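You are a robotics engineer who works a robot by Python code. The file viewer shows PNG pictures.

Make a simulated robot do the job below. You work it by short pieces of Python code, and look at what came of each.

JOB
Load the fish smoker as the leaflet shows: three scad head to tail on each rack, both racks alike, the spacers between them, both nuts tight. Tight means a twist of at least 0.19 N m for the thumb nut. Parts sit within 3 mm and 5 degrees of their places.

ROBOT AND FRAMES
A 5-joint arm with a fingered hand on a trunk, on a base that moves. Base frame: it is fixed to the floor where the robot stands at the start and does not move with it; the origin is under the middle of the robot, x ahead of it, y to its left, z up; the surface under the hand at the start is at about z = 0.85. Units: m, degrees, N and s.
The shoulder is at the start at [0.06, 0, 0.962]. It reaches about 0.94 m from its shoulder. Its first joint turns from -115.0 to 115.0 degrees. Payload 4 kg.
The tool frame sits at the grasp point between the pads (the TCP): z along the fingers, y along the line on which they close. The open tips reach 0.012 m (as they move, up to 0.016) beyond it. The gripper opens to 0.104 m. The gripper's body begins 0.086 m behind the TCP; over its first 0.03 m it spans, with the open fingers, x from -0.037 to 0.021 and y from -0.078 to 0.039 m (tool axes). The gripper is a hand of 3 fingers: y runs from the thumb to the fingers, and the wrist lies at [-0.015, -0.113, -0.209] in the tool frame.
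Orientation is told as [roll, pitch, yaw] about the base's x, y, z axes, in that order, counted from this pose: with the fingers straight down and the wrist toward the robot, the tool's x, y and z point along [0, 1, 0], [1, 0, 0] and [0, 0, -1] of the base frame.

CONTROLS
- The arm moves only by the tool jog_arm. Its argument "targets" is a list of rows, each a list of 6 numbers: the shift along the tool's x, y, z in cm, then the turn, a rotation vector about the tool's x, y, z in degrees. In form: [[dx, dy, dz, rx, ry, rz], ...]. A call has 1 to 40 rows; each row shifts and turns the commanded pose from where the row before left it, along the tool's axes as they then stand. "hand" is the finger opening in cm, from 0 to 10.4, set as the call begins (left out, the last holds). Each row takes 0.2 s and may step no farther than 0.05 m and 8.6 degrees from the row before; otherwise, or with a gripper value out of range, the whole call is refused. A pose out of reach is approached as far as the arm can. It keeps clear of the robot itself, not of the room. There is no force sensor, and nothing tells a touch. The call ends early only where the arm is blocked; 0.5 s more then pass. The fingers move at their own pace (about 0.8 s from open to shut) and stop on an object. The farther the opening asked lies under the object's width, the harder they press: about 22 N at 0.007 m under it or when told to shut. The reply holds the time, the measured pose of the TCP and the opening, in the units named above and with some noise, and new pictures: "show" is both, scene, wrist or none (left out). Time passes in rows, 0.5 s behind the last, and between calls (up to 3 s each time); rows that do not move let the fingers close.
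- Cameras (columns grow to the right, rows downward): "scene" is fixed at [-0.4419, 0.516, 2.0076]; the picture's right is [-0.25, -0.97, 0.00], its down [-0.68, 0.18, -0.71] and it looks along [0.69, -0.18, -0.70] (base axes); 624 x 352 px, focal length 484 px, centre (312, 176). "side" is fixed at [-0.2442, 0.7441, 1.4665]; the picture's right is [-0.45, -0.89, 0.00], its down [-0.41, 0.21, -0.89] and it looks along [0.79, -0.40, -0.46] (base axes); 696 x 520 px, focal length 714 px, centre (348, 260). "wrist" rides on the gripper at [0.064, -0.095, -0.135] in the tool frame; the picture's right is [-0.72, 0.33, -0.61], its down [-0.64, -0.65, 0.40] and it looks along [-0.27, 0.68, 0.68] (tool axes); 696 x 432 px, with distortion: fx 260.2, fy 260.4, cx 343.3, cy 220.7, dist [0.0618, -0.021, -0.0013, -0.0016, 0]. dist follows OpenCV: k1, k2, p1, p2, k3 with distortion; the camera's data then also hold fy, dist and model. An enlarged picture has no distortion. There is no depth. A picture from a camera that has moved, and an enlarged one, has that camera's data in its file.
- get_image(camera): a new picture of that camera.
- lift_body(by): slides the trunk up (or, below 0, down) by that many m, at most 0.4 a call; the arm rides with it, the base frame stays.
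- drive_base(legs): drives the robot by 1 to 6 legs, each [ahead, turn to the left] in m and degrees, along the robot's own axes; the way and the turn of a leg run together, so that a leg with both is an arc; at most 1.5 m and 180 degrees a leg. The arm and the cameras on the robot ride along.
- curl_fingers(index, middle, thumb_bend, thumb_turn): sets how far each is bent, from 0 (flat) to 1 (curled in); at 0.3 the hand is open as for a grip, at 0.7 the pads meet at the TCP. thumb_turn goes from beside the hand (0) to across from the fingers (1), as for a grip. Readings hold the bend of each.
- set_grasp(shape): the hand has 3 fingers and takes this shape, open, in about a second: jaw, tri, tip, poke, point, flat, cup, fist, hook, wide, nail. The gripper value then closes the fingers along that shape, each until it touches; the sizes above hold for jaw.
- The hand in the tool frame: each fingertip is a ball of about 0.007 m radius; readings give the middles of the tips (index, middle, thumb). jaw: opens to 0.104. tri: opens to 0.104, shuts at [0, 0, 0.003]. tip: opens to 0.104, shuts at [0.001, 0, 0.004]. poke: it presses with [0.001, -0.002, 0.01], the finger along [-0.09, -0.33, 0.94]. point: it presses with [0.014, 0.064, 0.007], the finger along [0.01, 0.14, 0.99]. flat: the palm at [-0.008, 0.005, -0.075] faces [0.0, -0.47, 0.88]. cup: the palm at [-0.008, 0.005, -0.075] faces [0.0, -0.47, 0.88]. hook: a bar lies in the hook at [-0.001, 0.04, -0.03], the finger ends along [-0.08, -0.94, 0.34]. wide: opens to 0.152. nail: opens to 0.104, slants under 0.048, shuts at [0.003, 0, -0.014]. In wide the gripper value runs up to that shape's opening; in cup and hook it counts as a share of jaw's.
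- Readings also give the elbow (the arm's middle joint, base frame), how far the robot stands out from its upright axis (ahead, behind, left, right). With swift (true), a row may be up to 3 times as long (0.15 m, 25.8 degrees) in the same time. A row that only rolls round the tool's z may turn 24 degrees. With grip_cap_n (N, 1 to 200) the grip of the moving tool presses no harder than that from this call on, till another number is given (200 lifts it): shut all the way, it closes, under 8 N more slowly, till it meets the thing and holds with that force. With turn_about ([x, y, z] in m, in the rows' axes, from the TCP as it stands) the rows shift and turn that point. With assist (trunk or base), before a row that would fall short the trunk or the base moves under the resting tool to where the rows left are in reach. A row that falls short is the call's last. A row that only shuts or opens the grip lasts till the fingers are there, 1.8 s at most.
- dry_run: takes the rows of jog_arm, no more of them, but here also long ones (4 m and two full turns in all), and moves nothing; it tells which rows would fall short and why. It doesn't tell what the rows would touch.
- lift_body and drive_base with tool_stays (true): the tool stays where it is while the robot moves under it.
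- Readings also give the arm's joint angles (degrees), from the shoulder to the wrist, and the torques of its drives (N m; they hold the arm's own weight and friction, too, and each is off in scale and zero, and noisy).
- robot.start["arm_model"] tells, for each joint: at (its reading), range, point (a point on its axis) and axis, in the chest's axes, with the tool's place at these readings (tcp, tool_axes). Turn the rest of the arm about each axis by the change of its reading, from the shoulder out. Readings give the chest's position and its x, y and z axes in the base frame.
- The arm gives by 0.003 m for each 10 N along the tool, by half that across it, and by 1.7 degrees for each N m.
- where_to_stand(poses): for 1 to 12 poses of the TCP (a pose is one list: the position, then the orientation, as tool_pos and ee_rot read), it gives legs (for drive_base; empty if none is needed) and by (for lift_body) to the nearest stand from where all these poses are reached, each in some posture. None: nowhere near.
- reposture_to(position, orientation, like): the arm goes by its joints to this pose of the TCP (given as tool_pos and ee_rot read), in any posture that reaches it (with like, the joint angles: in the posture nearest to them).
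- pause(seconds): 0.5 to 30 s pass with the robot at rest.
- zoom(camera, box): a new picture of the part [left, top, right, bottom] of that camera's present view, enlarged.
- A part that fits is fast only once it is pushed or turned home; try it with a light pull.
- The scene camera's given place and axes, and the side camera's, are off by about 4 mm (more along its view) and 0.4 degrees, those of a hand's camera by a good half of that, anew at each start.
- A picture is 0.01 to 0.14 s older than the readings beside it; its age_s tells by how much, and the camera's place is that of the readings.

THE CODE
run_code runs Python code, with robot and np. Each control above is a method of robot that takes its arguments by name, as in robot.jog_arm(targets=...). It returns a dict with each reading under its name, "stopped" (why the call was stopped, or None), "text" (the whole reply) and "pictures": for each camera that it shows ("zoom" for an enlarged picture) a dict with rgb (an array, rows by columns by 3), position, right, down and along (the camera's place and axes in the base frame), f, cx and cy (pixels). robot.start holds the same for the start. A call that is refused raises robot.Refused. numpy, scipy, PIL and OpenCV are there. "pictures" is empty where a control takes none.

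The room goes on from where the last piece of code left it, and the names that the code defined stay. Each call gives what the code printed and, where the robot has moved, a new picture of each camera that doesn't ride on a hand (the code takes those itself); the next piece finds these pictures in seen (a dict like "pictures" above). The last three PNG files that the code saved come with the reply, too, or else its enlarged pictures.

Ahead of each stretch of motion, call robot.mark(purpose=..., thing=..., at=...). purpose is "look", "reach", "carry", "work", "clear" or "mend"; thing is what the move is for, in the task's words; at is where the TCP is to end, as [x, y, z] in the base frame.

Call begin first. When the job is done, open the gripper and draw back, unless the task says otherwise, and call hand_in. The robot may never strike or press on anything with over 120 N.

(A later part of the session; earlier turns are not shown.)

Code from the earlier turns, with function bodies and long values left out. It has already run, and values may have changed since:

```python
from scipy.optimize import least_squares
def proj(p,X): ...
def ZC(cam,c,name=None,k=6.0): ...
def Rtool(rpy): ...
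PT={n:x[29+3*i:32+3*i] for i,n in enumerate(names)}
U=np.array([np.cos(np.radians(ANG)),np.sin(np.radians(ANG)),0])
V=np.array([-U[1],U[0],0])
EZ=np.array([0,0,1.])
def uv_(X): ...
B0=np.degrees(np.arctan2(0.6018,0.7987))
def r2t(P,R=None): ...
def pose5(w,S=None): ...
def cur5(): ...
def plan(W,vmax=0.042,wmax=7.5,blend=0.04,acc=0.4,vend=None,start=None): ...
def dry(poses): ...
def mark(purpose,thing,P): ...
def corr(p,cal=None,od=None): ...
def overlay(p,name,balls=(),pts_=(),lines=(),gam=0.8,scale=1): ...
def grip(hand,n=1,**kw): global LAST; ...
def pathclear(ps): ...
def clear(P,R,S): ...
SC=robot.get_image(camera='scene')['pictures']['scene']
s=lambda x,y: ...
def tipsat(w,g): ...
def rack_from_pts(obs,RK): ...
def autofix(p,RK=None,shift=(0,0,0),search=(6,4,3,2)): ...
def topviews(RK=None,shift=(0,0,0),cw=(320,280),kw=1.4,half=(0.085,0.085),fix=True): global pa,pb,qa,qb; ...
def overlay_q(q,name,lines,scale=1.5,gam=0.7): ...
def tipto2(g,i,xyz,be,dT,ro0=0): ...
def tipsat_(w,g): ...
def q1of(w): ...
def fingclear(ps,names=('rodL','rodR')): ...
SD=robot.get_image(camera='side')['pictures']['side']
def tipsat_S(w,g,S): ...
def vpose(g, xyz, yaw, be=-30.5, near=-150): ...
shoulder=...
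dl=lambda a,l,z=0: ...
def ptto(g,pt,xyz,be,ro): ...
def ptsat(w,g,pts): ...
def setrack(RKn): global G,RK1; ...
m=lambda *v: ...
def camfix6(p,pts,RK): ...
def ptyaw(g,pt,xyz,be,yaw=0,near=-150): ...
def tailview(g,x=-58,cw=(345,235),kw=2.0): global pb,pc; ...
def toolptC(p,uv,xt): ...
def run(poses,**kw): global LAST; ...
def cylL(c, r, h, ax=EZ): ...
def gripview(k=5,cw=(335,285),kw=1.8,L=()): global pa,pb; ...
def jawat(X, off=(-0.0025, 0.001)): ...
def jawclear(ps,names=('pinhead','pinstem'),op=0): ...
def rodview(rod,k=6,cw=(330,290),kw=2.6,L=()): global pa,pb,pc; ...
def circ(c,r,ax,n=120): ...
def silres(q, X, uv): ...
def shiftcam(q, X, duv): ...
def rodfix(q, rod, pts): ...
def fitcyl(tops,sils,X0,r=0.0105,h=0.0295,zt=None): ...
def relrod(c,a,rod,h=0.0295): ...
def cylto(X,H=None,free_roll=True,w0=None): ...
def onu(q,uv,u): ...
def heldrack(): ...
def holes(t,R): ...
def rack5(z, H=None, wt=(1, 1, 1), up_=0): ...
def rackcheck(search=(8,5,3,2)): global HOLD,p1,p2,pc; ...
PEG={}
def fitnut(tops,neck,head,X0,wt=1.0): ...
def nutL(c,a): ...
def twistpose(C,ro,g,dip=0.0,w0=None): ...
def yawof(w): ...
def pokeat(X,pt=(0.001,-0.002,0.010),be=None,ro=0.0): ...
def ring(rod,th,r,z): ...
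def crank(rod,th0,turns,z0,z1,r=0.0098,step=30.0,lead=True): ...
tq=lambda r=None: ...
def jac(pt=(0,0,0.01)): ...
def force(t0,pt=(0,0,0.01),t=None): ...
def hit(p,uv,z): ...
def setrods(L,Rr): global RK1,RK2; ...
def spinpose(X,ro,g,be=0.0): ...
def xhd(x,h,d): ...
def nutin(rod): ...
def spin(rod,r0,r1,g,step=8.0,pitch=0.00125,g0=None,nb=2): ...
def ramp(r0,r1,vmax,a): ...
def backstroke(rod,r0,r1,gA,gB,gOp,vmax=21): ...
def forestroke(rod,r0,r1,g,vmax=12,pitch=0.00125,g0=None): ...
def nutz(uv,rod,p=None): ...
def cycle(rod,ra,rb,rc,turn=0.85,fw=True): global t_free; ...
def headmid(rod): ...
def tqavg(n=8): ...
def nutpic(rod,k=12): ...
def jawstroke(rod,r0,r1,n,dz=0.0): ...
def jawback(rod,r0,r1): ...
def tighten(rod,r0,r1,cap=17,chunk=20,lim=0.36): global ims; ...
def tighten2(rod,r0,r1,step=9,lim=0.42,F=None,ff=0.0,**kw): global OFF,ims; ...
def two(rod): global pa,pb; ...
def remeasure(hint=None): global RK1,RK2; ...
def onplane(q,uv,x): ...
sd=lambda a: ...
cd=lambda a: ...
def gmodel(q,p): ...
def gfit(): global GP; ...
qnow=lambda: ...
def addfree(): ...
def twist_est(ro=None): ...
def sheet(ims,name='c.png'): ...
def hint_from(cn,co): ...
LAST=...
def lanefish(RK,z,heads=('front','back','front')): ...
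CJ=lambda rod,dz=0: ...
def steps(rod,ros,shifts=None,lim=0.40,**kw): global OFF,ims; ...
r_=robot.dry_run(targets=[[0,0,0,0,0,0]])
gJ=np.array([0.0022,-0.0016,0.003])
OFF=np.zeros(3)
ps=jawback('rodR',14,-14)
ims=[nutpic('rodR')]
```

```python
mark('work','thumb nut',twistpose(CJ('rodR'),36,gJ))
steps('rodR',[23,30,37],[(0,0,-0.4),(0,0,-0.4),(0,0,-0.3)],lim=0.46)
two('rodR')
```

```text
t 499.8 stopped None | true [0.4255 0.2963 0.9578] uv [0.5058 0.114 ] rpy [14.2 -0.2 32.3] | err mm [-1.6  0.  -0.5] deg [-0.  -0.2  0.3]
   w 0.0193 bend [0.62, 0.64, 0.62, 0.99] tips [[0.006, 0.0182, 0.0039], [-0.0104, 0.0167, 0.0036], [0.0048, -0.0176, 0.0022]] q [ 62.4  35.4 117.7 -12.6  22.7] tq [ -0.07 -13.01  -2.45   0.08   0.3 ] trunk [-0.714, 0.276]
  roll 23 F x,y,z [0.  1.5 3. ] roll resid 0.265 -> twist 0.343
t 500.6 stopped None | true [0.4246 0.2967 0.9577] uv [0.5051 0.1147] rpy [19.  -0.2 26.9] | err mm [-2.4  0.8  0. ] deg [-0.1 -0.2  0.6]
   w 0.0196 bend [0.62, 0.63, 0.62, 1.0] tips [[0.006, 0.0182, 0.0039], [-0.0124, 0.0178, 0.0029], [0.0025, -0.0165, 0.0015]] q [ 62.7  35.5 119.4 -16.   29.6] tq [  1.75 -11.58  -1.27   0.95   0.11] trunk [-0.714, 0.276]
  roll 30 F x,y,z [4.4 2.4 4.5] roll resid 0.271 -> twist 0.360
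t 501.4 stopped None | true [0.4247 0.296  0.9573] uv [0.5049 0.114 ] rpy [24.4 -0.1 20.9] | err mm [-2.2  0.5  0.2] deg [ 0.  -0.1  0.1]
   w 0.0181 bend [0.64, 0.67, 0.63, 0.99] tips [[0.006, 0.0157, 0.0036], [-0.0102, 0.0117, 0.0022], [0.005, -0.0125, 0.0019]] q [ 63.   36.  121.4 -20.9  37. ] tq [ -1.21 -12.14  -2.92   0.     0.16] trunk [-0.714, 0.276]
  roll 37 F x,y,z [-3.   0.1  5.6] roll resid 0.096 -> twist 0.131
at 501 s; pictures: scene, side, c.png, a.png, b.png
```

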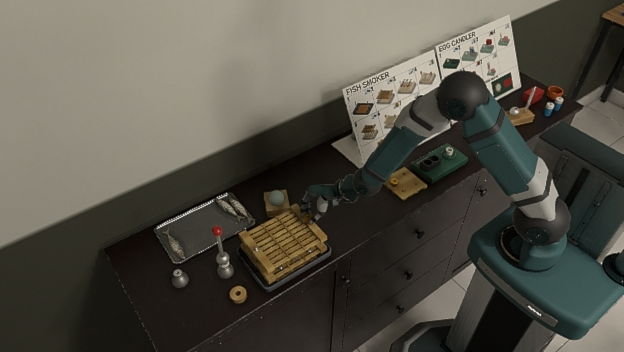

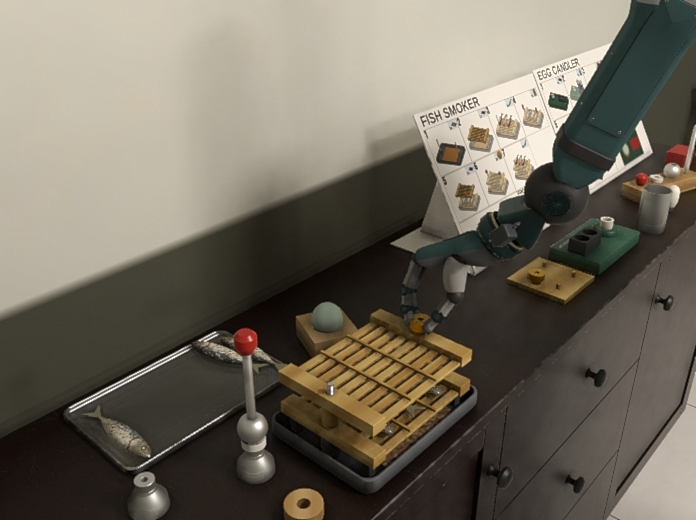

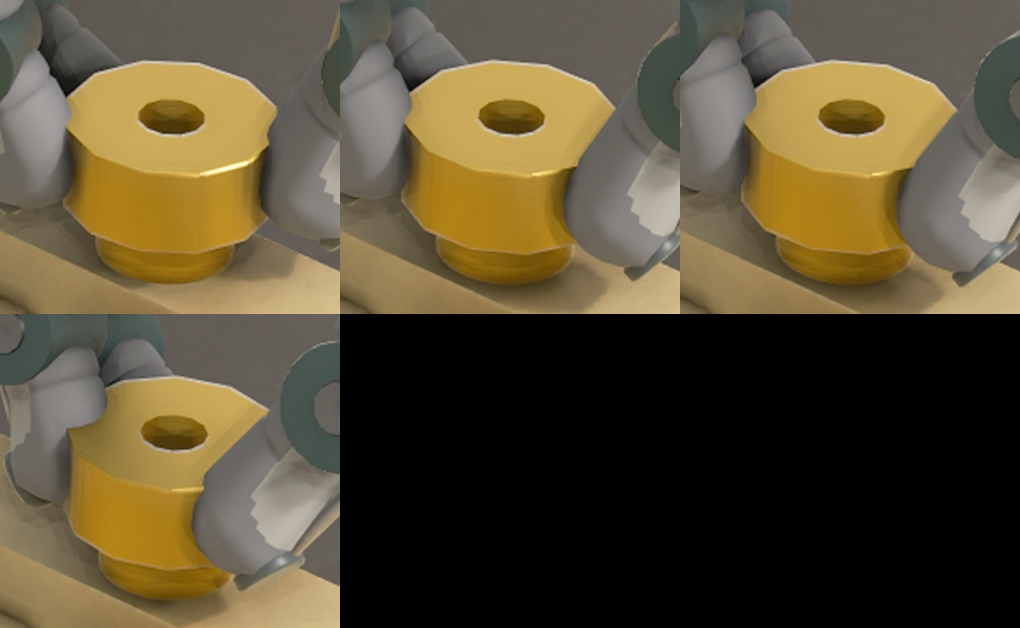

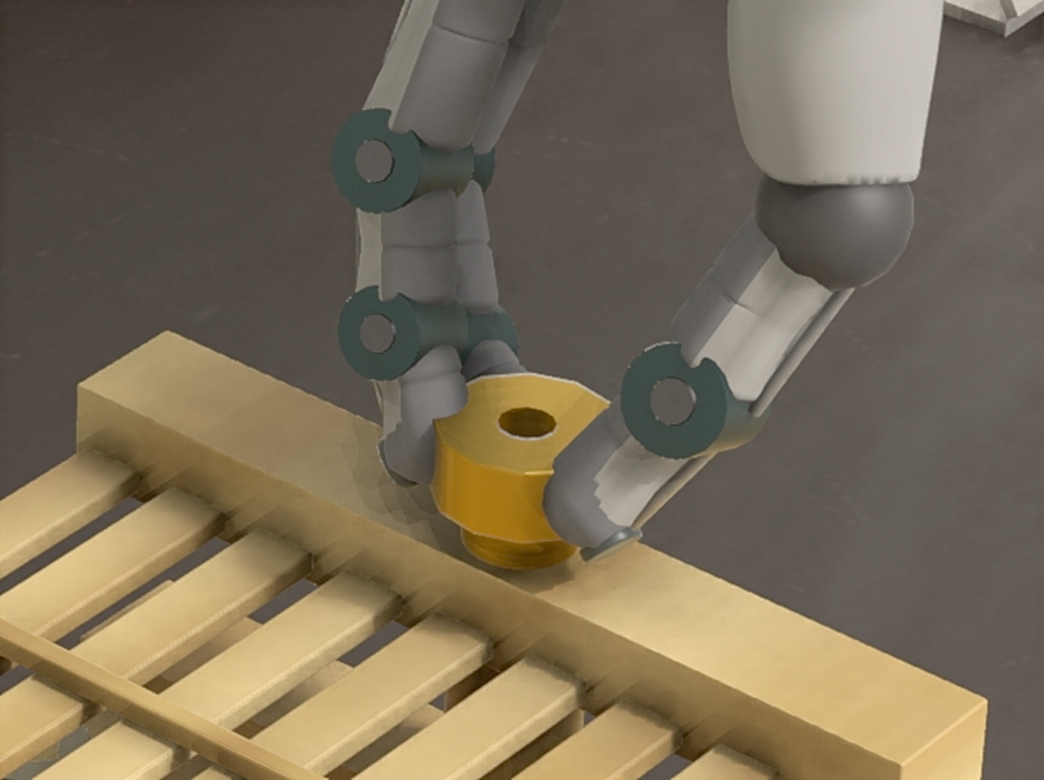

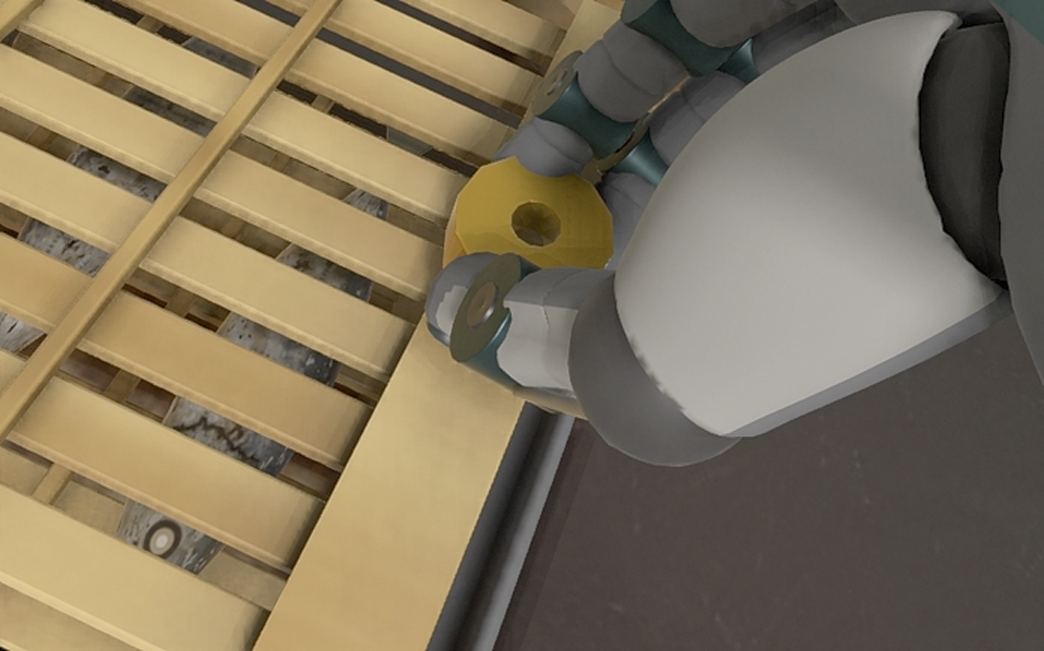

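```python
remeasure()
OFF=np.zeros(3)
ps=jawback('rodR',37,-25)
mark('reach','thumb nut',ps[-1][0])
run([pose5(cur5())]+ps,hand=3.5);addfree();gfit()
grip(1.3,n=2,grip_cap_n=200);twist_est()
mark('work','thumb nut',twistpose(CJ('rodR'),15,gJ))
steps('rodR',[-13,-3,5,13],[(0,0,-0.4),(0,0,-0.3),(0,0,0),(0,0,0)],lim=0.48)
two('rodR')
```

```text
edges 266 median 0.74 t [0.3941 0.3788 0.9258] yaw,far-down,left-up [21.13  0.    0.  ]
  rodL moved mm [-0.14  0.06]  rodR moved mm [-0.49 -0.07]
t 504.8 stopped None | true [0.4238 0.2978 0.9599] uv [0.5048 0.116 ] rpy [-15.7   0.1  73.3] | err mm [-1.6 -1.1 -1.1] deg [-0.1  0.   0.1]
   w 0.0361 bend [0.56, 0.56, 0.56, 1.0] tips [[0.0067, 0.0252, 0.0038], [-0.0109, 0.0248, 0.004], [0.0001, -0.0254, 0.0032]] q [ 59.2  35.  116.1 -10.8 -25.1] tq [ -0.36 -15.67  -4.43  -0.6    0.1 ] trunk [-0.714, 0.276]
gravity fit [ 1.08 -0.   -0.    6.77  0.19 -0.01 16.01  0.17  0.12  0.07  0.06  0.01] rms 1.16
t 506.1 stopped None | true [0.4239 0.298  0.9597] uv [0.505  0.1162] rpy [-15.7   0.   73.3] | err mm [-1.5 -0.9 -1.3] deg [-0.  -0.   0.1]
   w 0.0216 bend [0.63, 0.63, 0.62, 1.0] tips [[0.0059, 0.0166, 0.0042], [-0.011, 0.0169, 0.0038], [-0.0005, -0.0181, 0.0038]] q [ 59.2  35.  116.1 -10.8 -25.1] tq [ -0.13 -14.85  -4.29  -0.55   0.12] trunk [-0.714, 0.276]
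  roll -25 F x,y,z [-0.5 -0.4  0.6] roll resid -0.013 -> twist -0.017
t 506.9 stopped None | true [0.4224 0.2979 0.9593] uv [0.5036 0.1167] rpy [-8.  -0.1 63.2] | err mm [-3.6 -0.5 -0.6] deg [ 0.  -0.1  0.3]
   w 0.0214 bend [0.64, 0.63, 0.62, 1.0] tips [[0.0058, 0.016, 0.0026], [-0.0107, 0.0171, 0.002], [-0.0033, -0.018, 0.0024]] q [ 60.   35.4 114.7  -7.9 -13.1] tq [  2.31 -14.26  -3.32  -0.25   0.13] trunk [-0.714, 0.276]
  roll -13 F x,y,z [3.7 1.4 1.7] roll resid 0.193 -> twist 0.243
t 507.7 stopped None | true [0.4222 0.298  0.9593] uv [0.5034 0.1168] rpy [-2.   0.  54.6] | err mm [-4.2  0.1 -0.1] deg [-0.1 -0.2  0.4]
   w 0.0207 bend [0.64, 0.63, 0.62, 1.0] tips [[0.0071, 0.0157, 0.0033], [-0.0105, 0.0175, 0.003], [-0.0047, -0.0164, 0.0017]] q [ 60.6  35.4 114.5  -6.9  -3.2] tq [  3.86 -12.94  -3.15  -0.02   0.11] trunk [-0.714, 0.276]
  roll -3 F x,y,z [6.7 0.4 4.2] roll resid 0.301 -> twist 0.377
t 508.5 stopped None | true [0.4247 0.2983 0.9585] uv [0.5058 0.1161] rpy [ 2.8 -0.3 47.7] | err mm [-1.8  0.9 -0.7] deg [ 0.1 -0.4  0.5]
   w 0.0207 bend [0.63, 0.63, 0.62, 1.0] tips [[0.0052, 0.0166, 0.0034], [-0.0103, 0.0176, 0.002], [-0.0029, -0.017, 0.0031]] q [ 61.2  35.4 115.   -7.7   4.7] tq [  1.74 -12.27  -2.35   0.19   0.18] trunk [-0.714, 0.276]
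  roll 5 F x,y,z [2.9 0.5 5.1] roll resid 0.248 -> twist 0.310
t 509.4 stopped None | true [0.4247 0.2982 0.9584] uv [0.5058 0.116 ] rpy [ 7.8 -0.2 40.9] | err mm [-1.9  1.3 -0.6] deg [ 0.  -0.2  0.5]
   w 0.0195 bend [0.63, 0.63, 0.62, 1.0] tips [[0.0075, 0.0171, 0.0042], [-0.0122, 0.0173, 0.0035], [0.0026, -0.0167, 0.0017]] q [ 61.7  35.4 115.9  -9.2  12.6] tq [  2.29 -13.21  -2.44   0.07   0.06] trunk [-0.714, 0.276]
  roll 13 F x,y,z [4.1 0.8 3. ] roll resid 0.154 -> twist 0.194
at 509 s; pictures: scene, side, c.png, a.png, b.png
```

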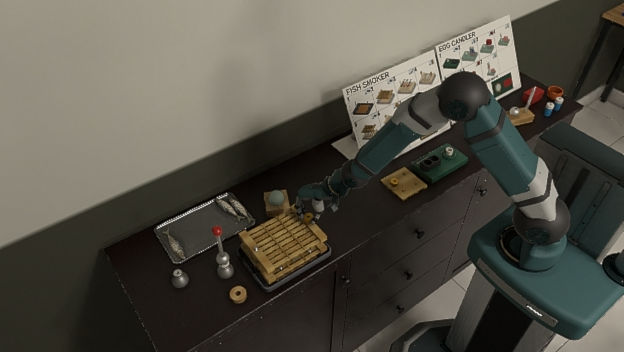

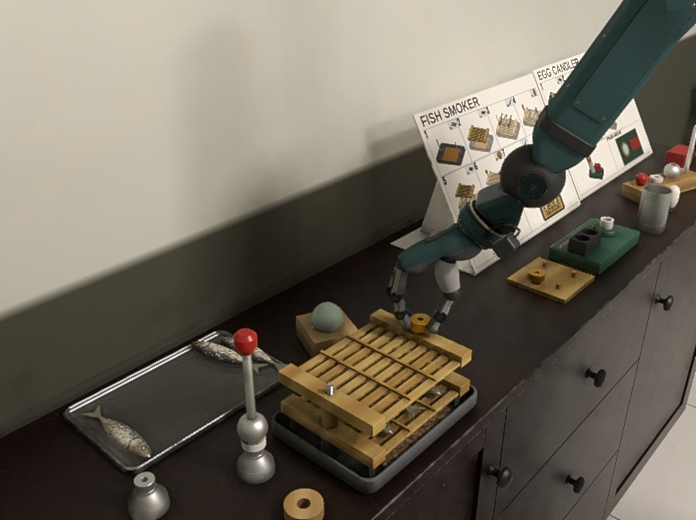

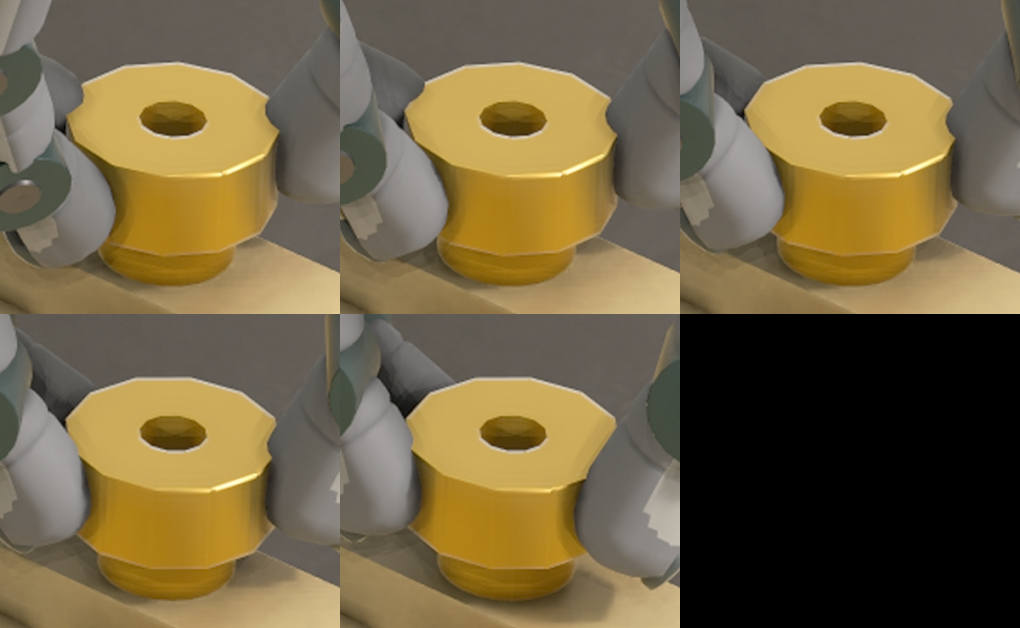

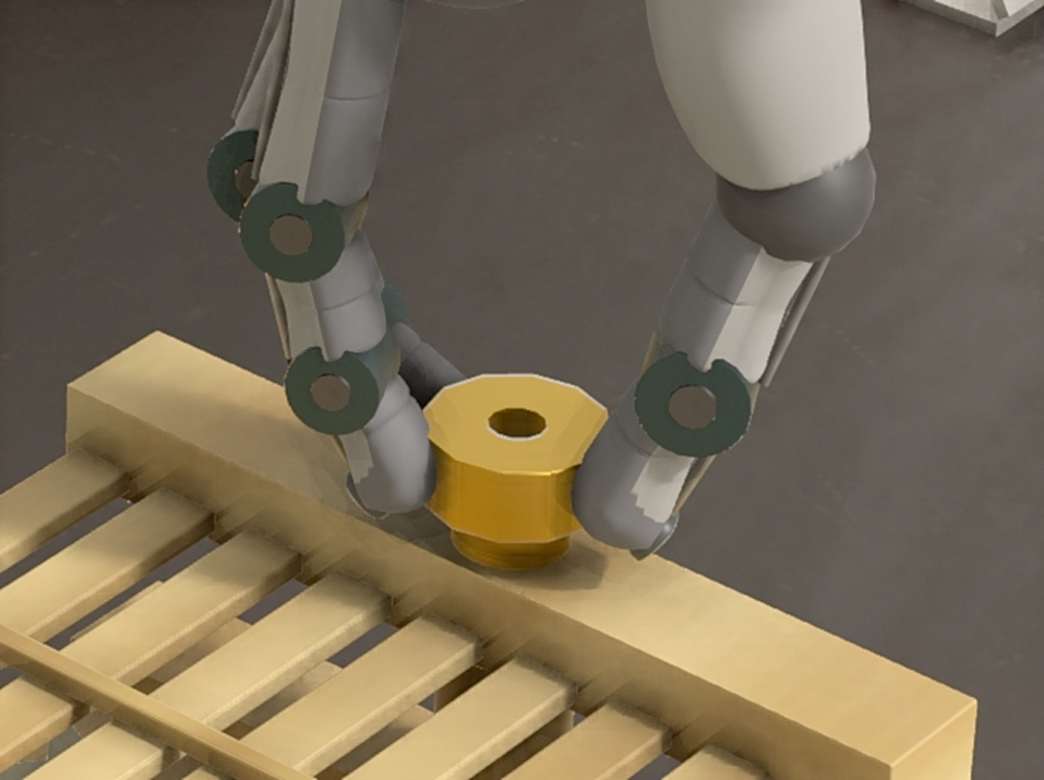

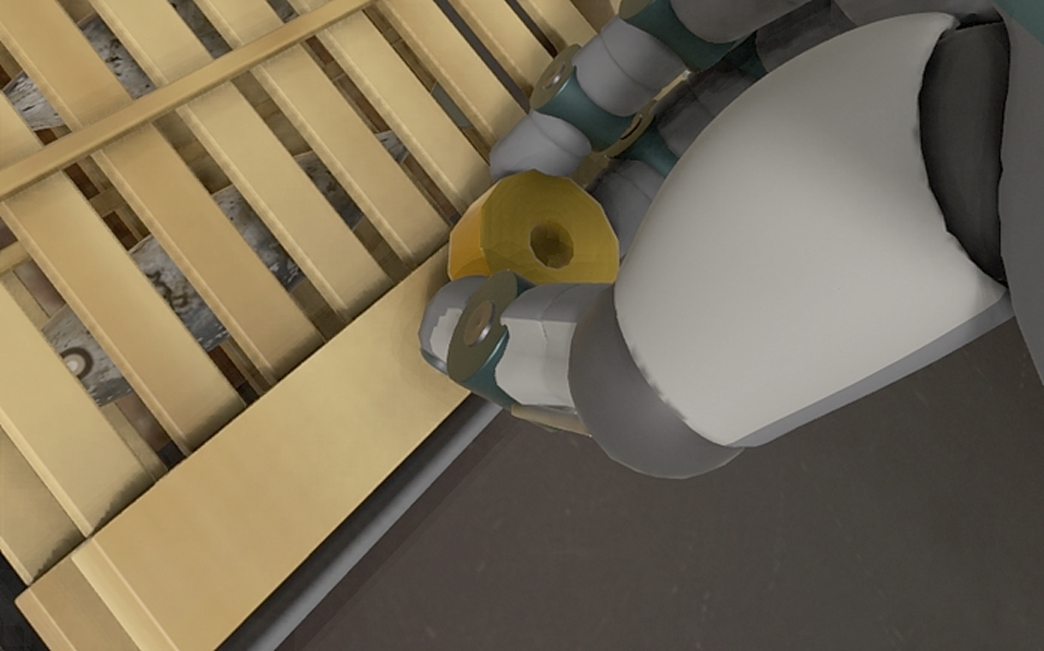

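```python
print(PT['nut1'],PEG,uv_(PT['nut1']))
pn=ZC('side',proj(corr(SD),PT['nut1'])[0],None,k=8);overlay(pn,'a.png',scale=1.5,gam=0.6,lines=nutL(np.r_[PT['nut1'][:2],0.8795],EZ))
pn2=ZC('scene',proj(corr(SC),PT['nut1'])[0],None,k=10);overlay(pn2,'b.png',scale=1.5,gam=0.6,lines=nutL(np.r_[PT['nut1'][:2],0.8795],EZ))
w=jawat(np.r_[PT['nut1'][:2],0.880]);P,R=pose5(w);print(w,yawof(w),clear(P,R,shoulder()))
for k,v in (PEG.items() if isinstance(PEG,dict) else enumerate(PEG)): print(k,v,(R.T@(np.r_[np.array(v)[:2],0.88]-np.r_[PT['nut1'][:2],0.88])*1000).round(1))
```

```text
[ 0.5688 -0.0318  0.8795] {'A': array([ 0.5879, -0.0325,  0.8595]), 'B': array([ 0.6076, -0.0849,  0.8595]), 'C': array([ 0.5555, -0.1052,  0.8595]), 'D': array([ 0.5356, -0.053 ,  0.8595])} [ 0.5149 -0.2439  0.8795]
[ 0.5673 -0.0295  0.88   36.9971  0.    ] 11.733817497805015 (0.109, 'palm', 'leaflet', 'D', 0.387, 'q6', -18)
A [ 0.5879 -0.0325  0.8595] [-4.6 18.5  0. ]
B [ 0.6076 -0.0849  0.8595] [-59.9  27.1   0. ]
C [ 0.5555 -0.1052  0.8595] [-69.2 -28.    0. ]
D [ 0.5356 -0.053   0.8595] [-14.  -36.9   0. ]
at 509 s; pictures: a.png, b.png
```

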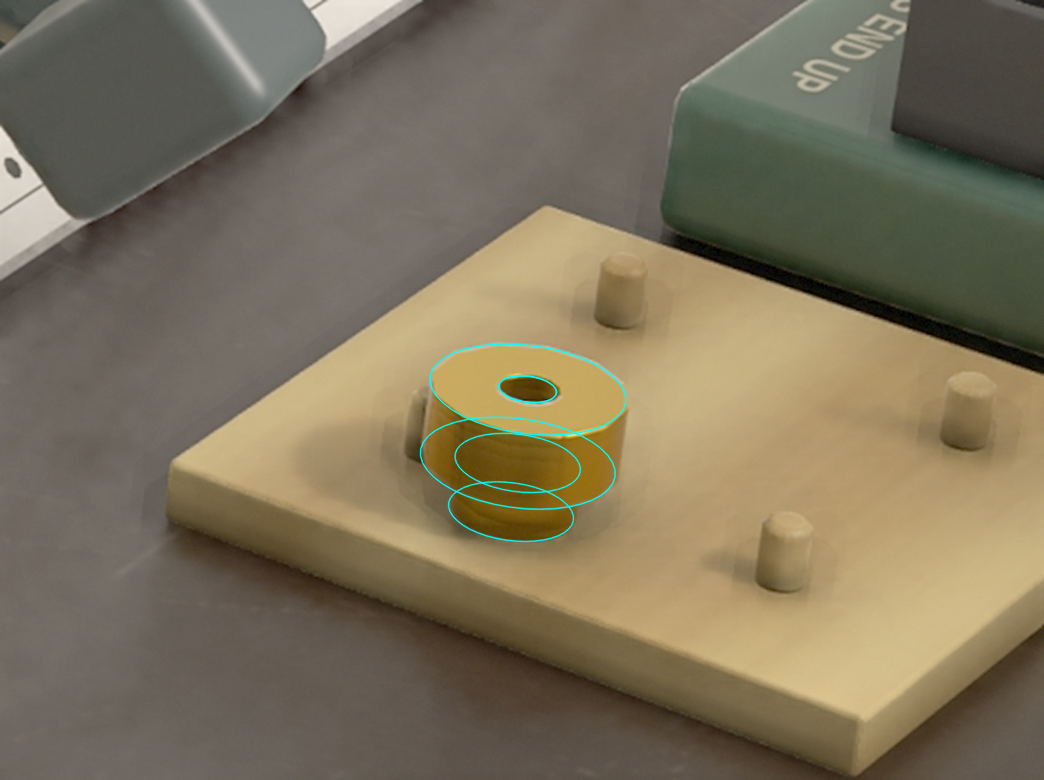

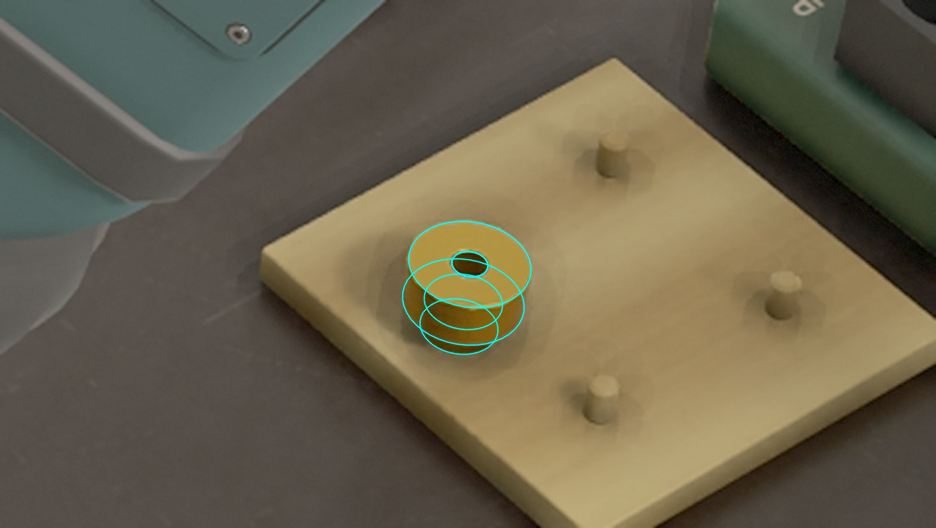

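```python
w0=cur5();Xn=np.r_[PT['nut1'][:2],0.8805]+0.0008*U+0.0005*V
wG=jawat(Xn);wH=wG+[0,0,0.022,0,0]
w1=w0+[0,0,0.022,0,-4];w2=np.r_[w0[:2]*0.75+wG[:2]*0.25,0.995,B0,0];w3=wG+[0,0,0.06,0,0]
ps=[pose5(w0)]+plan([w1,w2,w3,wH],blend=0.03);print(len(ps));pathclear(ps)
mark('reach','thumb nut',wG)
if dry(ps): run(ps,hand=3.6);addfree()
pb=ZC('wrist',(330,290),None,k=2.6);overlay(pb,'b.png',scale=1.5,gam=0.65,lines=nutL(np.r_[PT['nut1'][:2],0.8795],EZ))
pa=ZC('side',proj(corr(SD),PT['nut1']+[0,0,0.01])[0],None,k=7);overlay(pa,'a.png',scale=1.5,gam=0.65)
remeasure();pc=ZC('side',proj(corr(SD),PT['rodR'])[0],None,k=7);overlay(pc,'c.png',scale=1.5,gam=0.65)
```

```text
13
clearance (0.049, 'thumb', 'rodR', 'D', 0.432, 'q6', -3) max D 0.432 q6 -15 0
13 rows: every row is in reach
t 513.0 stopped None | true [ 0.567  -0.0306  0.9013] uv [ 0.5136 -0.2422] rpy [-0.1  0.  11.8] | err mm [-0.9 -1.9 -1.2] deg [-0.1 -0.  -0. ]
   w 0.0372 bend [0.56, 0.56, 0.55, 1.0] tips [[0.0062, 0.025, 0.0037], [-0.0107, 0.0248, 0.0035], [-0.0004, -0.0254, 0.0028]] q [101.   38.8 125.8 -21.5  -0.3] tq [  0.48 -14.17  -2.56  -0.61   0.02] trunk [-0.714, 0.276]
edges 279 median 0.61 t [0.3939 0.379  0.9258] yaw,far-down,left-up [21.09  0.    0.  ]
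  rodL moved mm [-0.09  0.24]  rodR moved mm [-0.2  0.2]
at 513 s; pictures: scene, side, b.png, a.png, c.png
```

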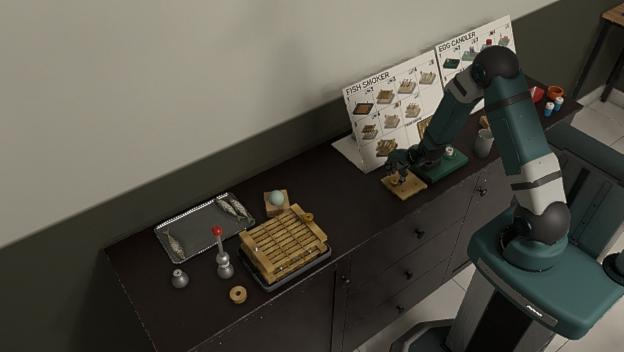

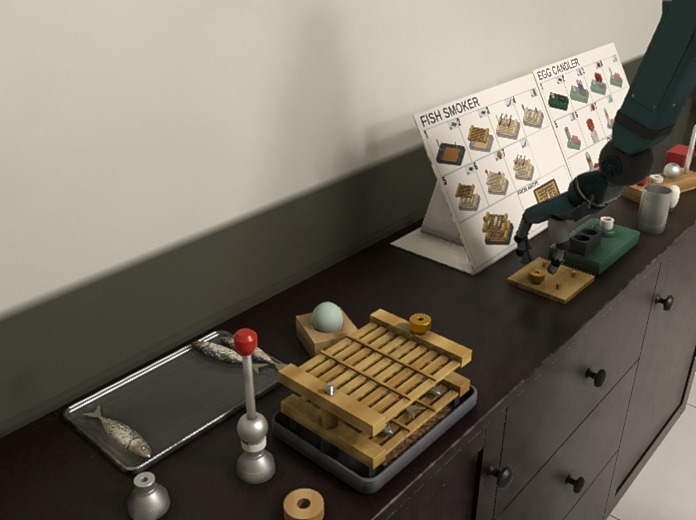

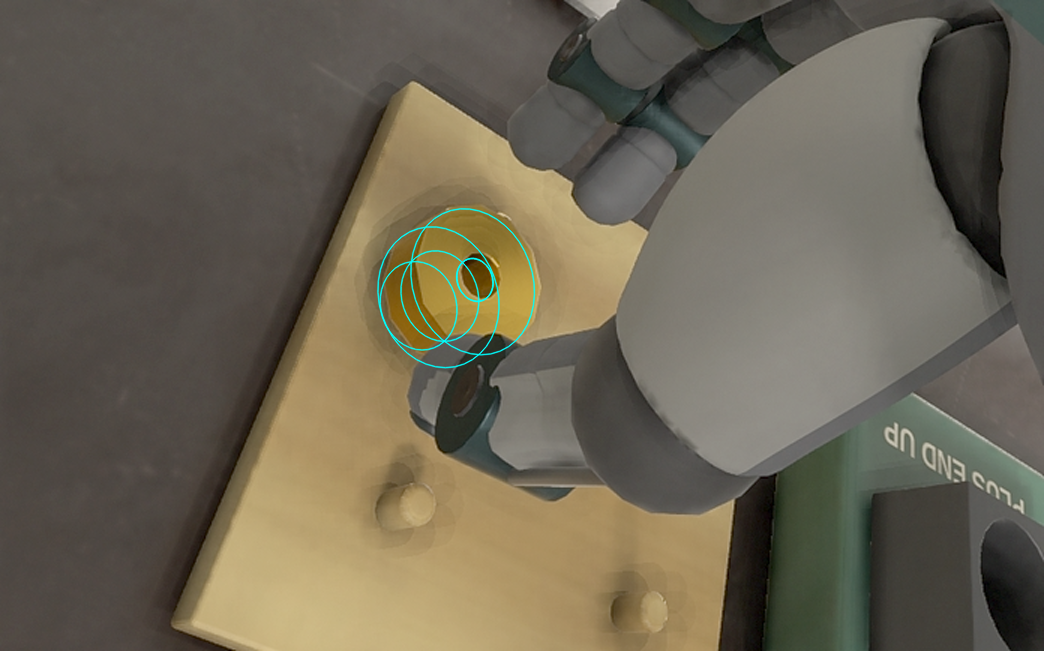

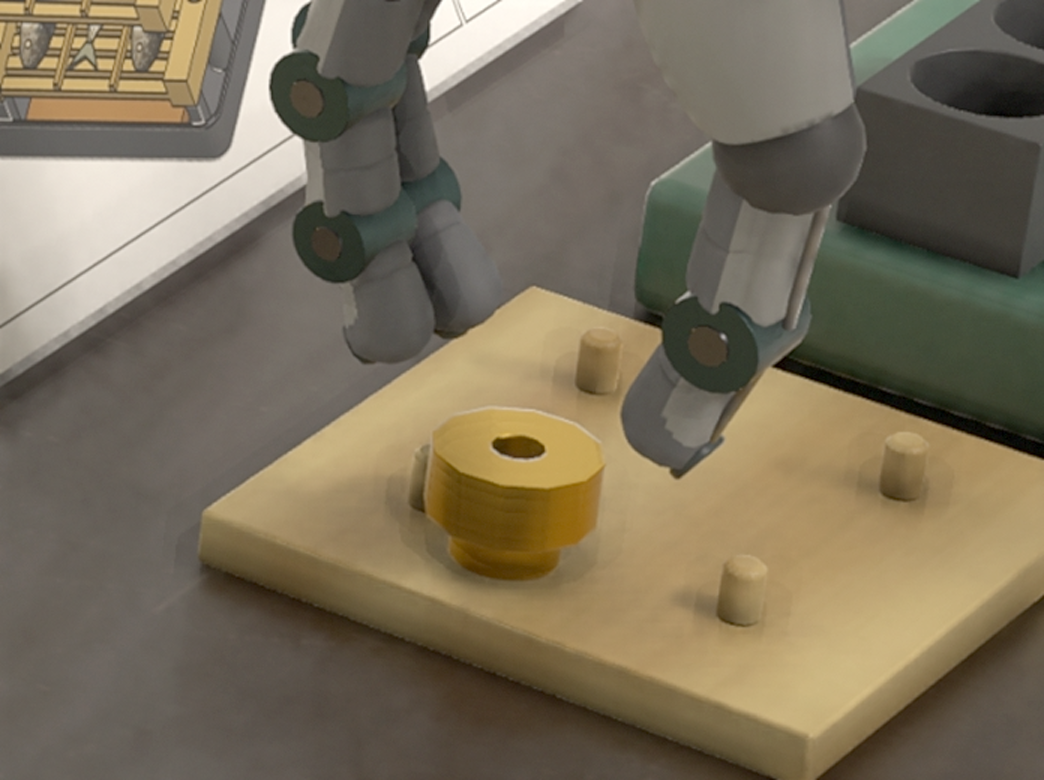

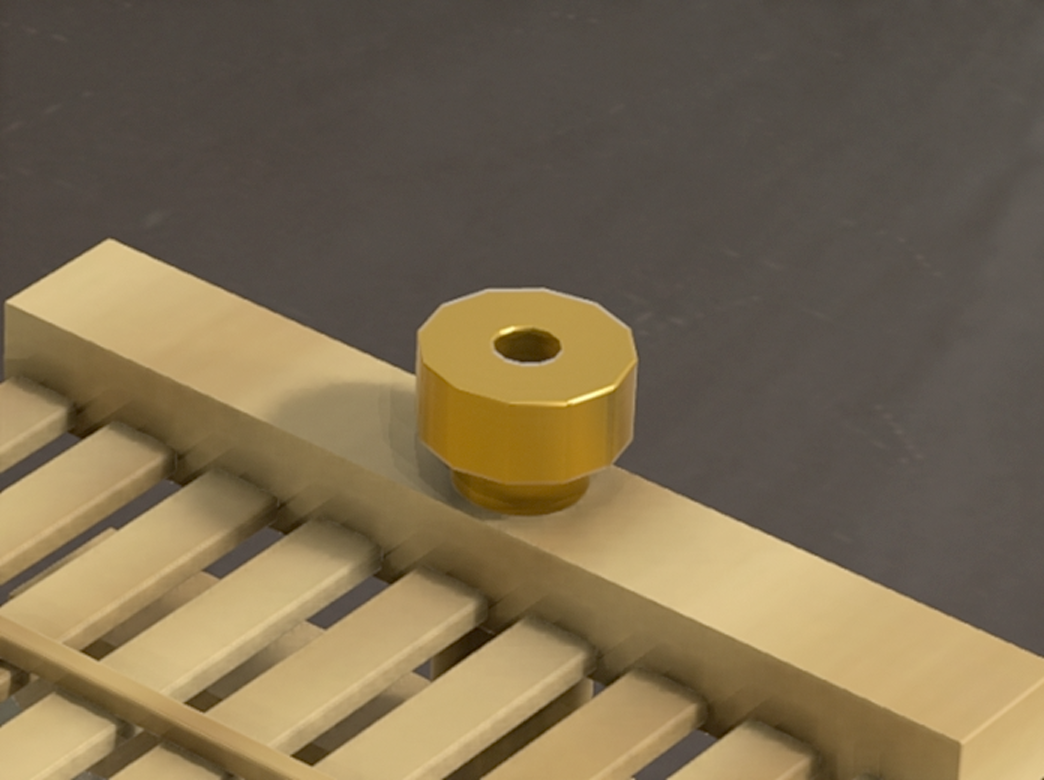

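```python
def wtool(p,uv,z):
    q=corr(p);Pm,Rm=r2t(np.array(LAST['tool_pos']),Rtool(LAST['ee_rot']));d=q['along']+q['right']*(uv[0]-q['cx'])/q['f']+q['down']*(uv[1]-q['cy'])/q['f']
    o=Rm.T@(q['position']-Pm);dd=Rm.T@d;return (o+dd*(z-o[2])/dd[2])*1000
ref=wtool(pb,s(560,260),-0.0002);now=wtool(pb,s(479,277),0.0225);print(ref,now)
dxy=np.clip((now-ref)[:2]-[0.6,0.3],-2,2)/1000
P,R=pose5(cur5());wG2=wG.copy();wG2[:3]+=R[:,:2]@dxy;print(dxy)
ps=plan([wG2+[0,0,0.010,0,0],wG2],vmax=0.008,blend=0.005)
mark('reach','thumb nut',wG2)
run(ps);twist_est()
grip(0,grip_cap_n=12);twist_est()
pb=ZC('wrist',(330,290),None,k=2.6);overlay(pb,'b.png',scale=1.5,gam=0.65)
pa=ZC('side',proj(corr(SD),PT['nut1']+[0,0,0.0])[0],None,k=7);overlay(pa,'a.png',scale=1.5,gam=0.65)
```

```text
[-4.9642  1.3132 -0.2   ] [-2.329  2.931 22.5  ]
[0.002  0.0013]
t 514.4 stopped None | true [ 0.5673 -0.0281  0.8797] uv [ 0.5148 -0.2399] rpy [-0.   0.1 11.9] | err mm [-1.5 -1.6 -0.8] deg [-0.   0.1 -0.2]
   w 0.0373 bend [0.56, 0.56, 0.55, 1.0] tips [[0.0062, 0.025, 0.0037], [-0.0107, 0.0248, 0.0035], [-0.0004, -0.0254, 0.0028]] q [100.7  42.5 124.4 -23.8   0. ] tq [  0.34 -14.18  -2.3   -0.5    0.08] trunk [-0.714, 0.276]
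  roll 0 F x,y,z [ 0.3 -0.3  1.5] roll resid -0.010 -> twist -0.012
t 515.9 stopped None | true [ 0.5673 -0.0282  0.8797] uv [ 0.5148 -0.24  ] rpy [-0.   0.1 11.9] | err mm [-1.5 -1.7 -0.8] deg [-0.   0.1 -0.2]
   w 0.0241 bend [0.63, 0.58, 0.62, 1.0] tips [[0.0062, 0.0158, 0.0035], [-0.0115, 0.0245, 0.0032], [0.0001, -0.0171, 0.0018]] q [100.7  42.5 124.4 -23.8   0. ] tq [  0.12 -14.65  -2.03  -0.35   0.05] trunk [-0.714, 0.276]
  roll 0 F x,y,z [-0.1  1.2 -0.3] roll resid -0.054 -> twist -0.067
at 516 s; pictures: scene, side, b.png, a.png
```

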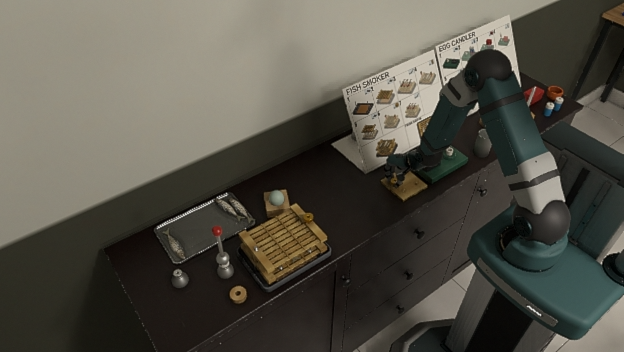

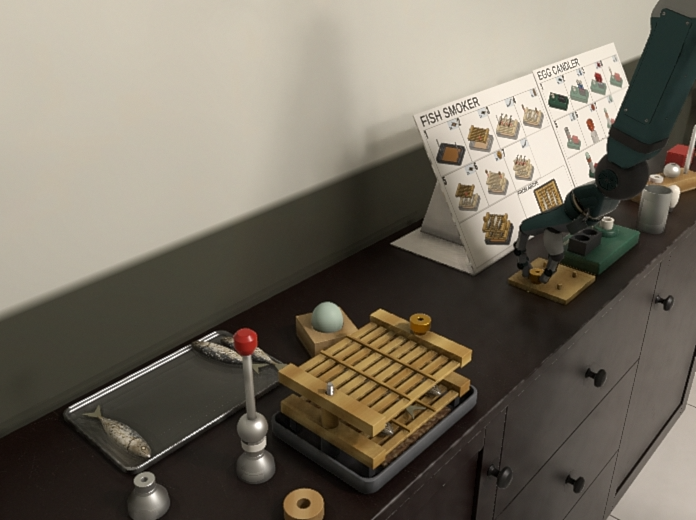

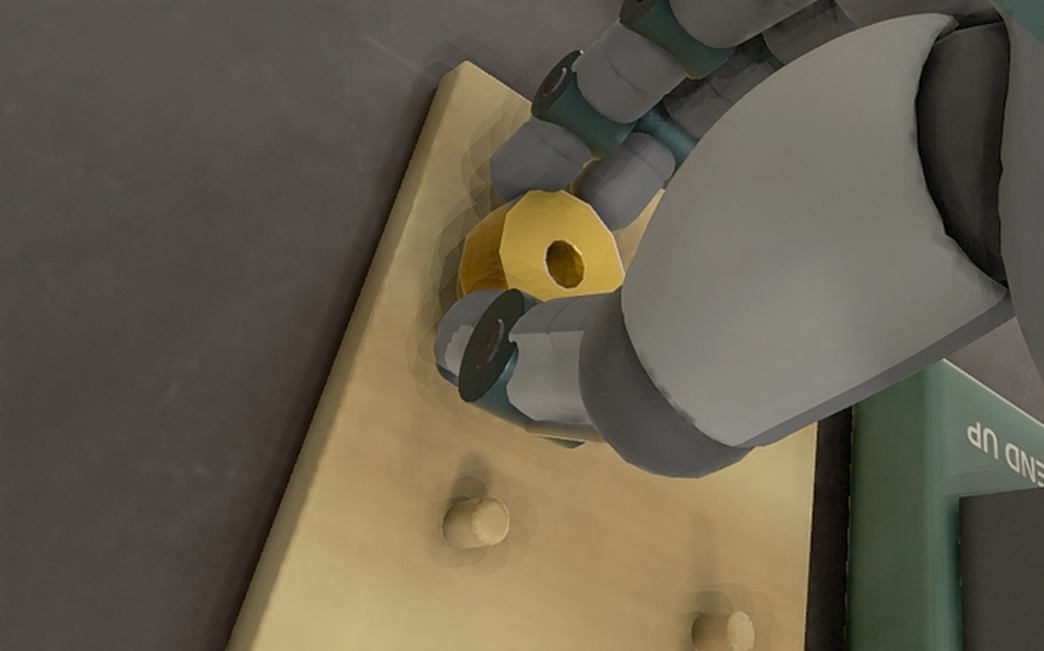

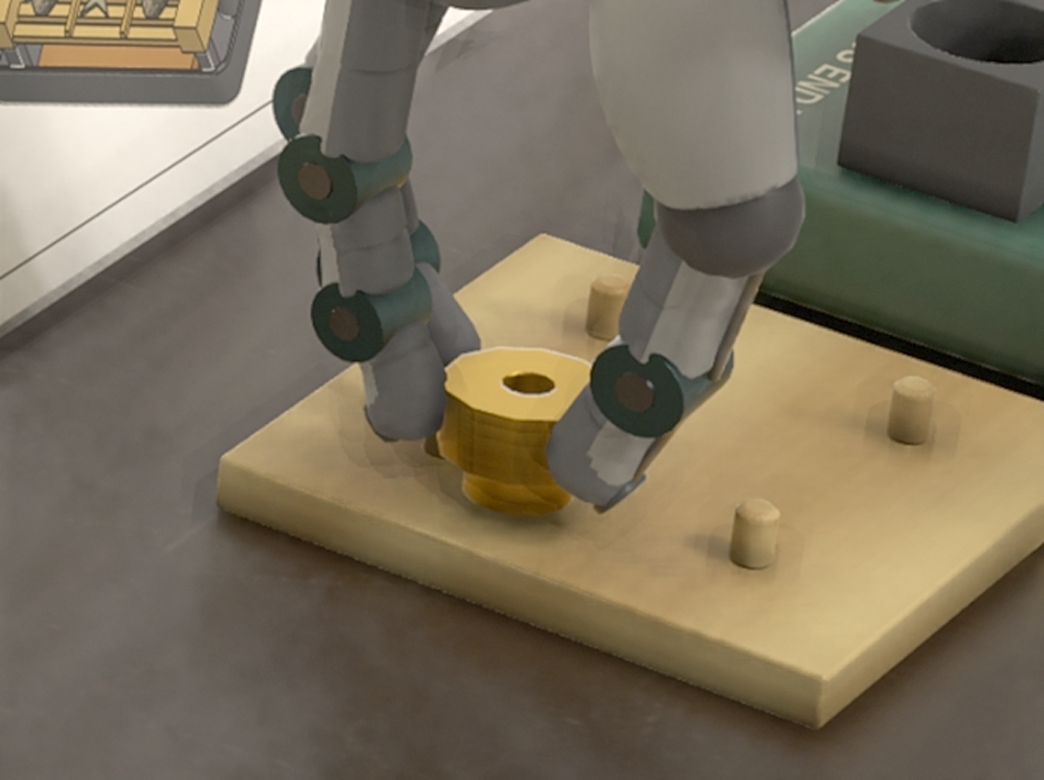

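```python
w0=cur5()
ps=[pose5(w0+[0,0,dz,0,0]) for dz in (0.0015,0.003,0.004,0.004)]
mark('carry','thumb nut',ps[-1][0])
run(ps)
pb=ZC('wrist',(330,290),None,k=2.6);overlay(pb,'b.png',scale=1.5,gam=0.65)
pa=ZC('side',proj(corr(SD),PT['nut1']+[0,0,0.0])[0],None,k=7);overlay(pa,'a.png',scale=1.5,gam=0.65)
```

```text
t 517.2 stopped None | true [ 0.568  -0.0281  0.8833] uv [ 0.5155 -0.2401] rpy [-0.   0.1 11.9] | err mm [-0.8 -1.5 -1.2] deg [-0.   0.1 -0.2]
   w 0.0211 bend [0.64, 0.6, 0.62, 1.0] tips [[0.0055, 0.0155, 0.0036], [-0.0117, 0.02, 0.0029], [0.0006, -0.0172, 0.0029]] q [100.7  41.9 124.7 -23.5   0. ] tq [ -0.12 -14.82  -2.73  -0.64   0.09] trunk [-0.714, 0.276]
at 517 s; pictures: scene, side, b.png, a.png
```

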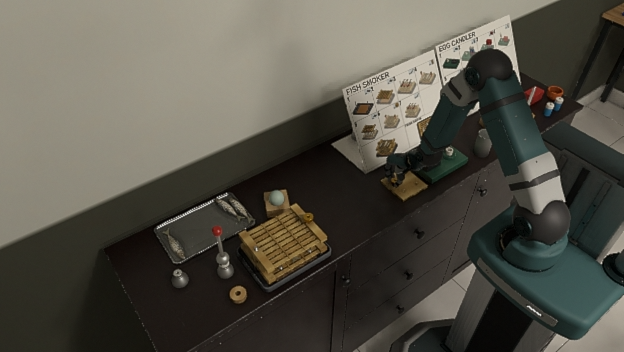

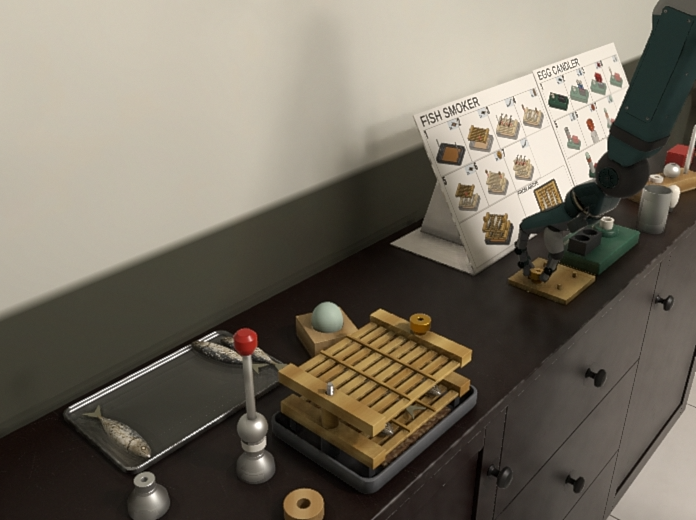

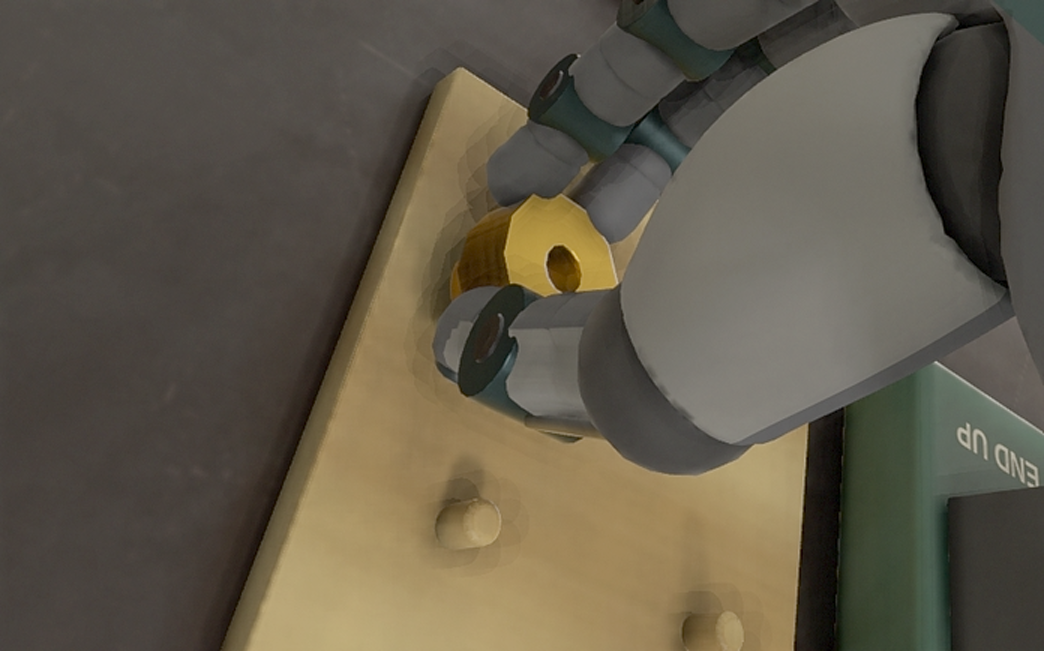

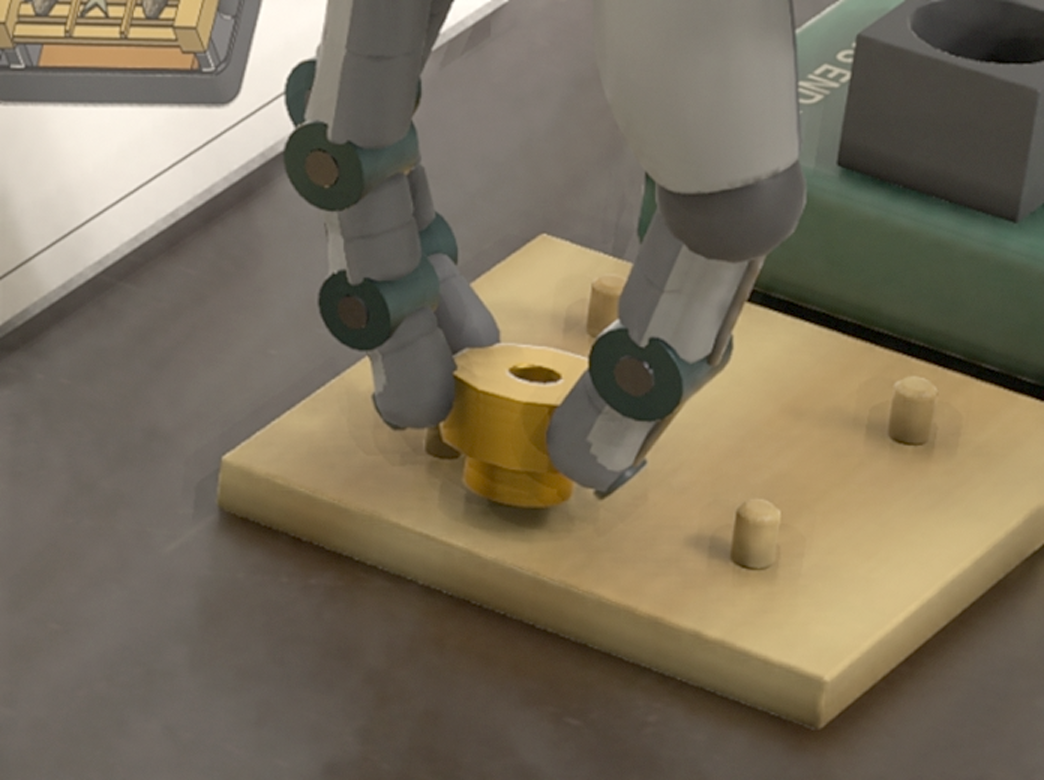

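```python
def facefit(q,uvs,c0,r=0.01335):
    pass
def fitnut2(obs,X0):
    # obs: list of (q, kind, pixels); kinds: bore, rim (top rim), neck, head
    def mk(v): a=np.array([v[3],v[4],1.]);return X0+v[:3],a/np.linalg.norm(a)
    qs=[]
    for o in obs:
        if not any(o[0] is k for k in qs): qs.append(o[0])
    def e(v):
        c,a=mk(v);o=[]
        for q,kind,uv in obs:
            j=[i for i,k in enumerate(qs) if k is q][0];sh=np.zeros(2) if j==0 else v[5+2*(j-1):7+2*(j-1)]
            k=((c-q['position'])@q['along'])/q['f']*1000;uv=np.array(uv)-sh/k
            if kind=='bore': o+=list((proj(q,c)[0]-uv)*k)
            else:
                X={'rim':circ(c,0.01335,a),'neck':np.r_[circ(c-0.012*a,0.00875,a),circ(c-0.0198*a,0.00875,a)],'head':np.r_[circ(c,0.01335,a),circ(c-0.012*a,0.01335,a)]}[kind]
                o+=list(silres(q,X,uv)*k)
        return np.r_[o,v[5:]*0.15]
    r_=least_squares(e,np.zeros(5+2*(len(qs)-1)),x_scale=[1e-3]*3+[0.03]*2+[1]*(2*len(qs)-2));print('res mm',r_.fun.round(2));return mk(r_.x)
qa,qb=corr(pa),corr(pb);P,R=pose5(cur5())
c,a=fitnut2([(qa,'bore',s(536,373)),(qa,'neck',[s(464,475),s(573,488),s(522,506),s(490,499)]),(qa,'rim',[s(500,344),s(550,347),s(585,356),s(478,387),s(515,399),s(555,405)]),(qb,'bore',s(563,269)),(qb,'rim',[s(532,195),s(512,217),s(504,255),s(513,284),s(612,262),s(575,200)]),(qb,'head',[s(452,285),s(470,232),s(490,212)])],P)
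print('top in tool',(R.T@(c-P)*1000).round(1),'axis',(R.T@a).round(3),'tilt',np.degrees(np.arccos(a[2])).round(1))
overlay_q(qa,'a.png',nutL(c,a),gam=0.6);overlay_q(qb,'b.png',nutL(c,a),gam=0.6)
```

```text
res mm [-0.12  0.11  0.07 -0.08  0.19  0.18 -0.01  0.19  0.27  0.01  0.07  0.2   0.03 -0.08  0.08 -0.09 -0.   -0.73 -0.28  0.19  0.86 -0.45  0.12  0.2  -0.07]
top in tool [-4.6 -3.7  0.9] axis [-0.114  0.061 -0.992] tilt 7.4
at 517 s; pictures: a.png, b.png
```

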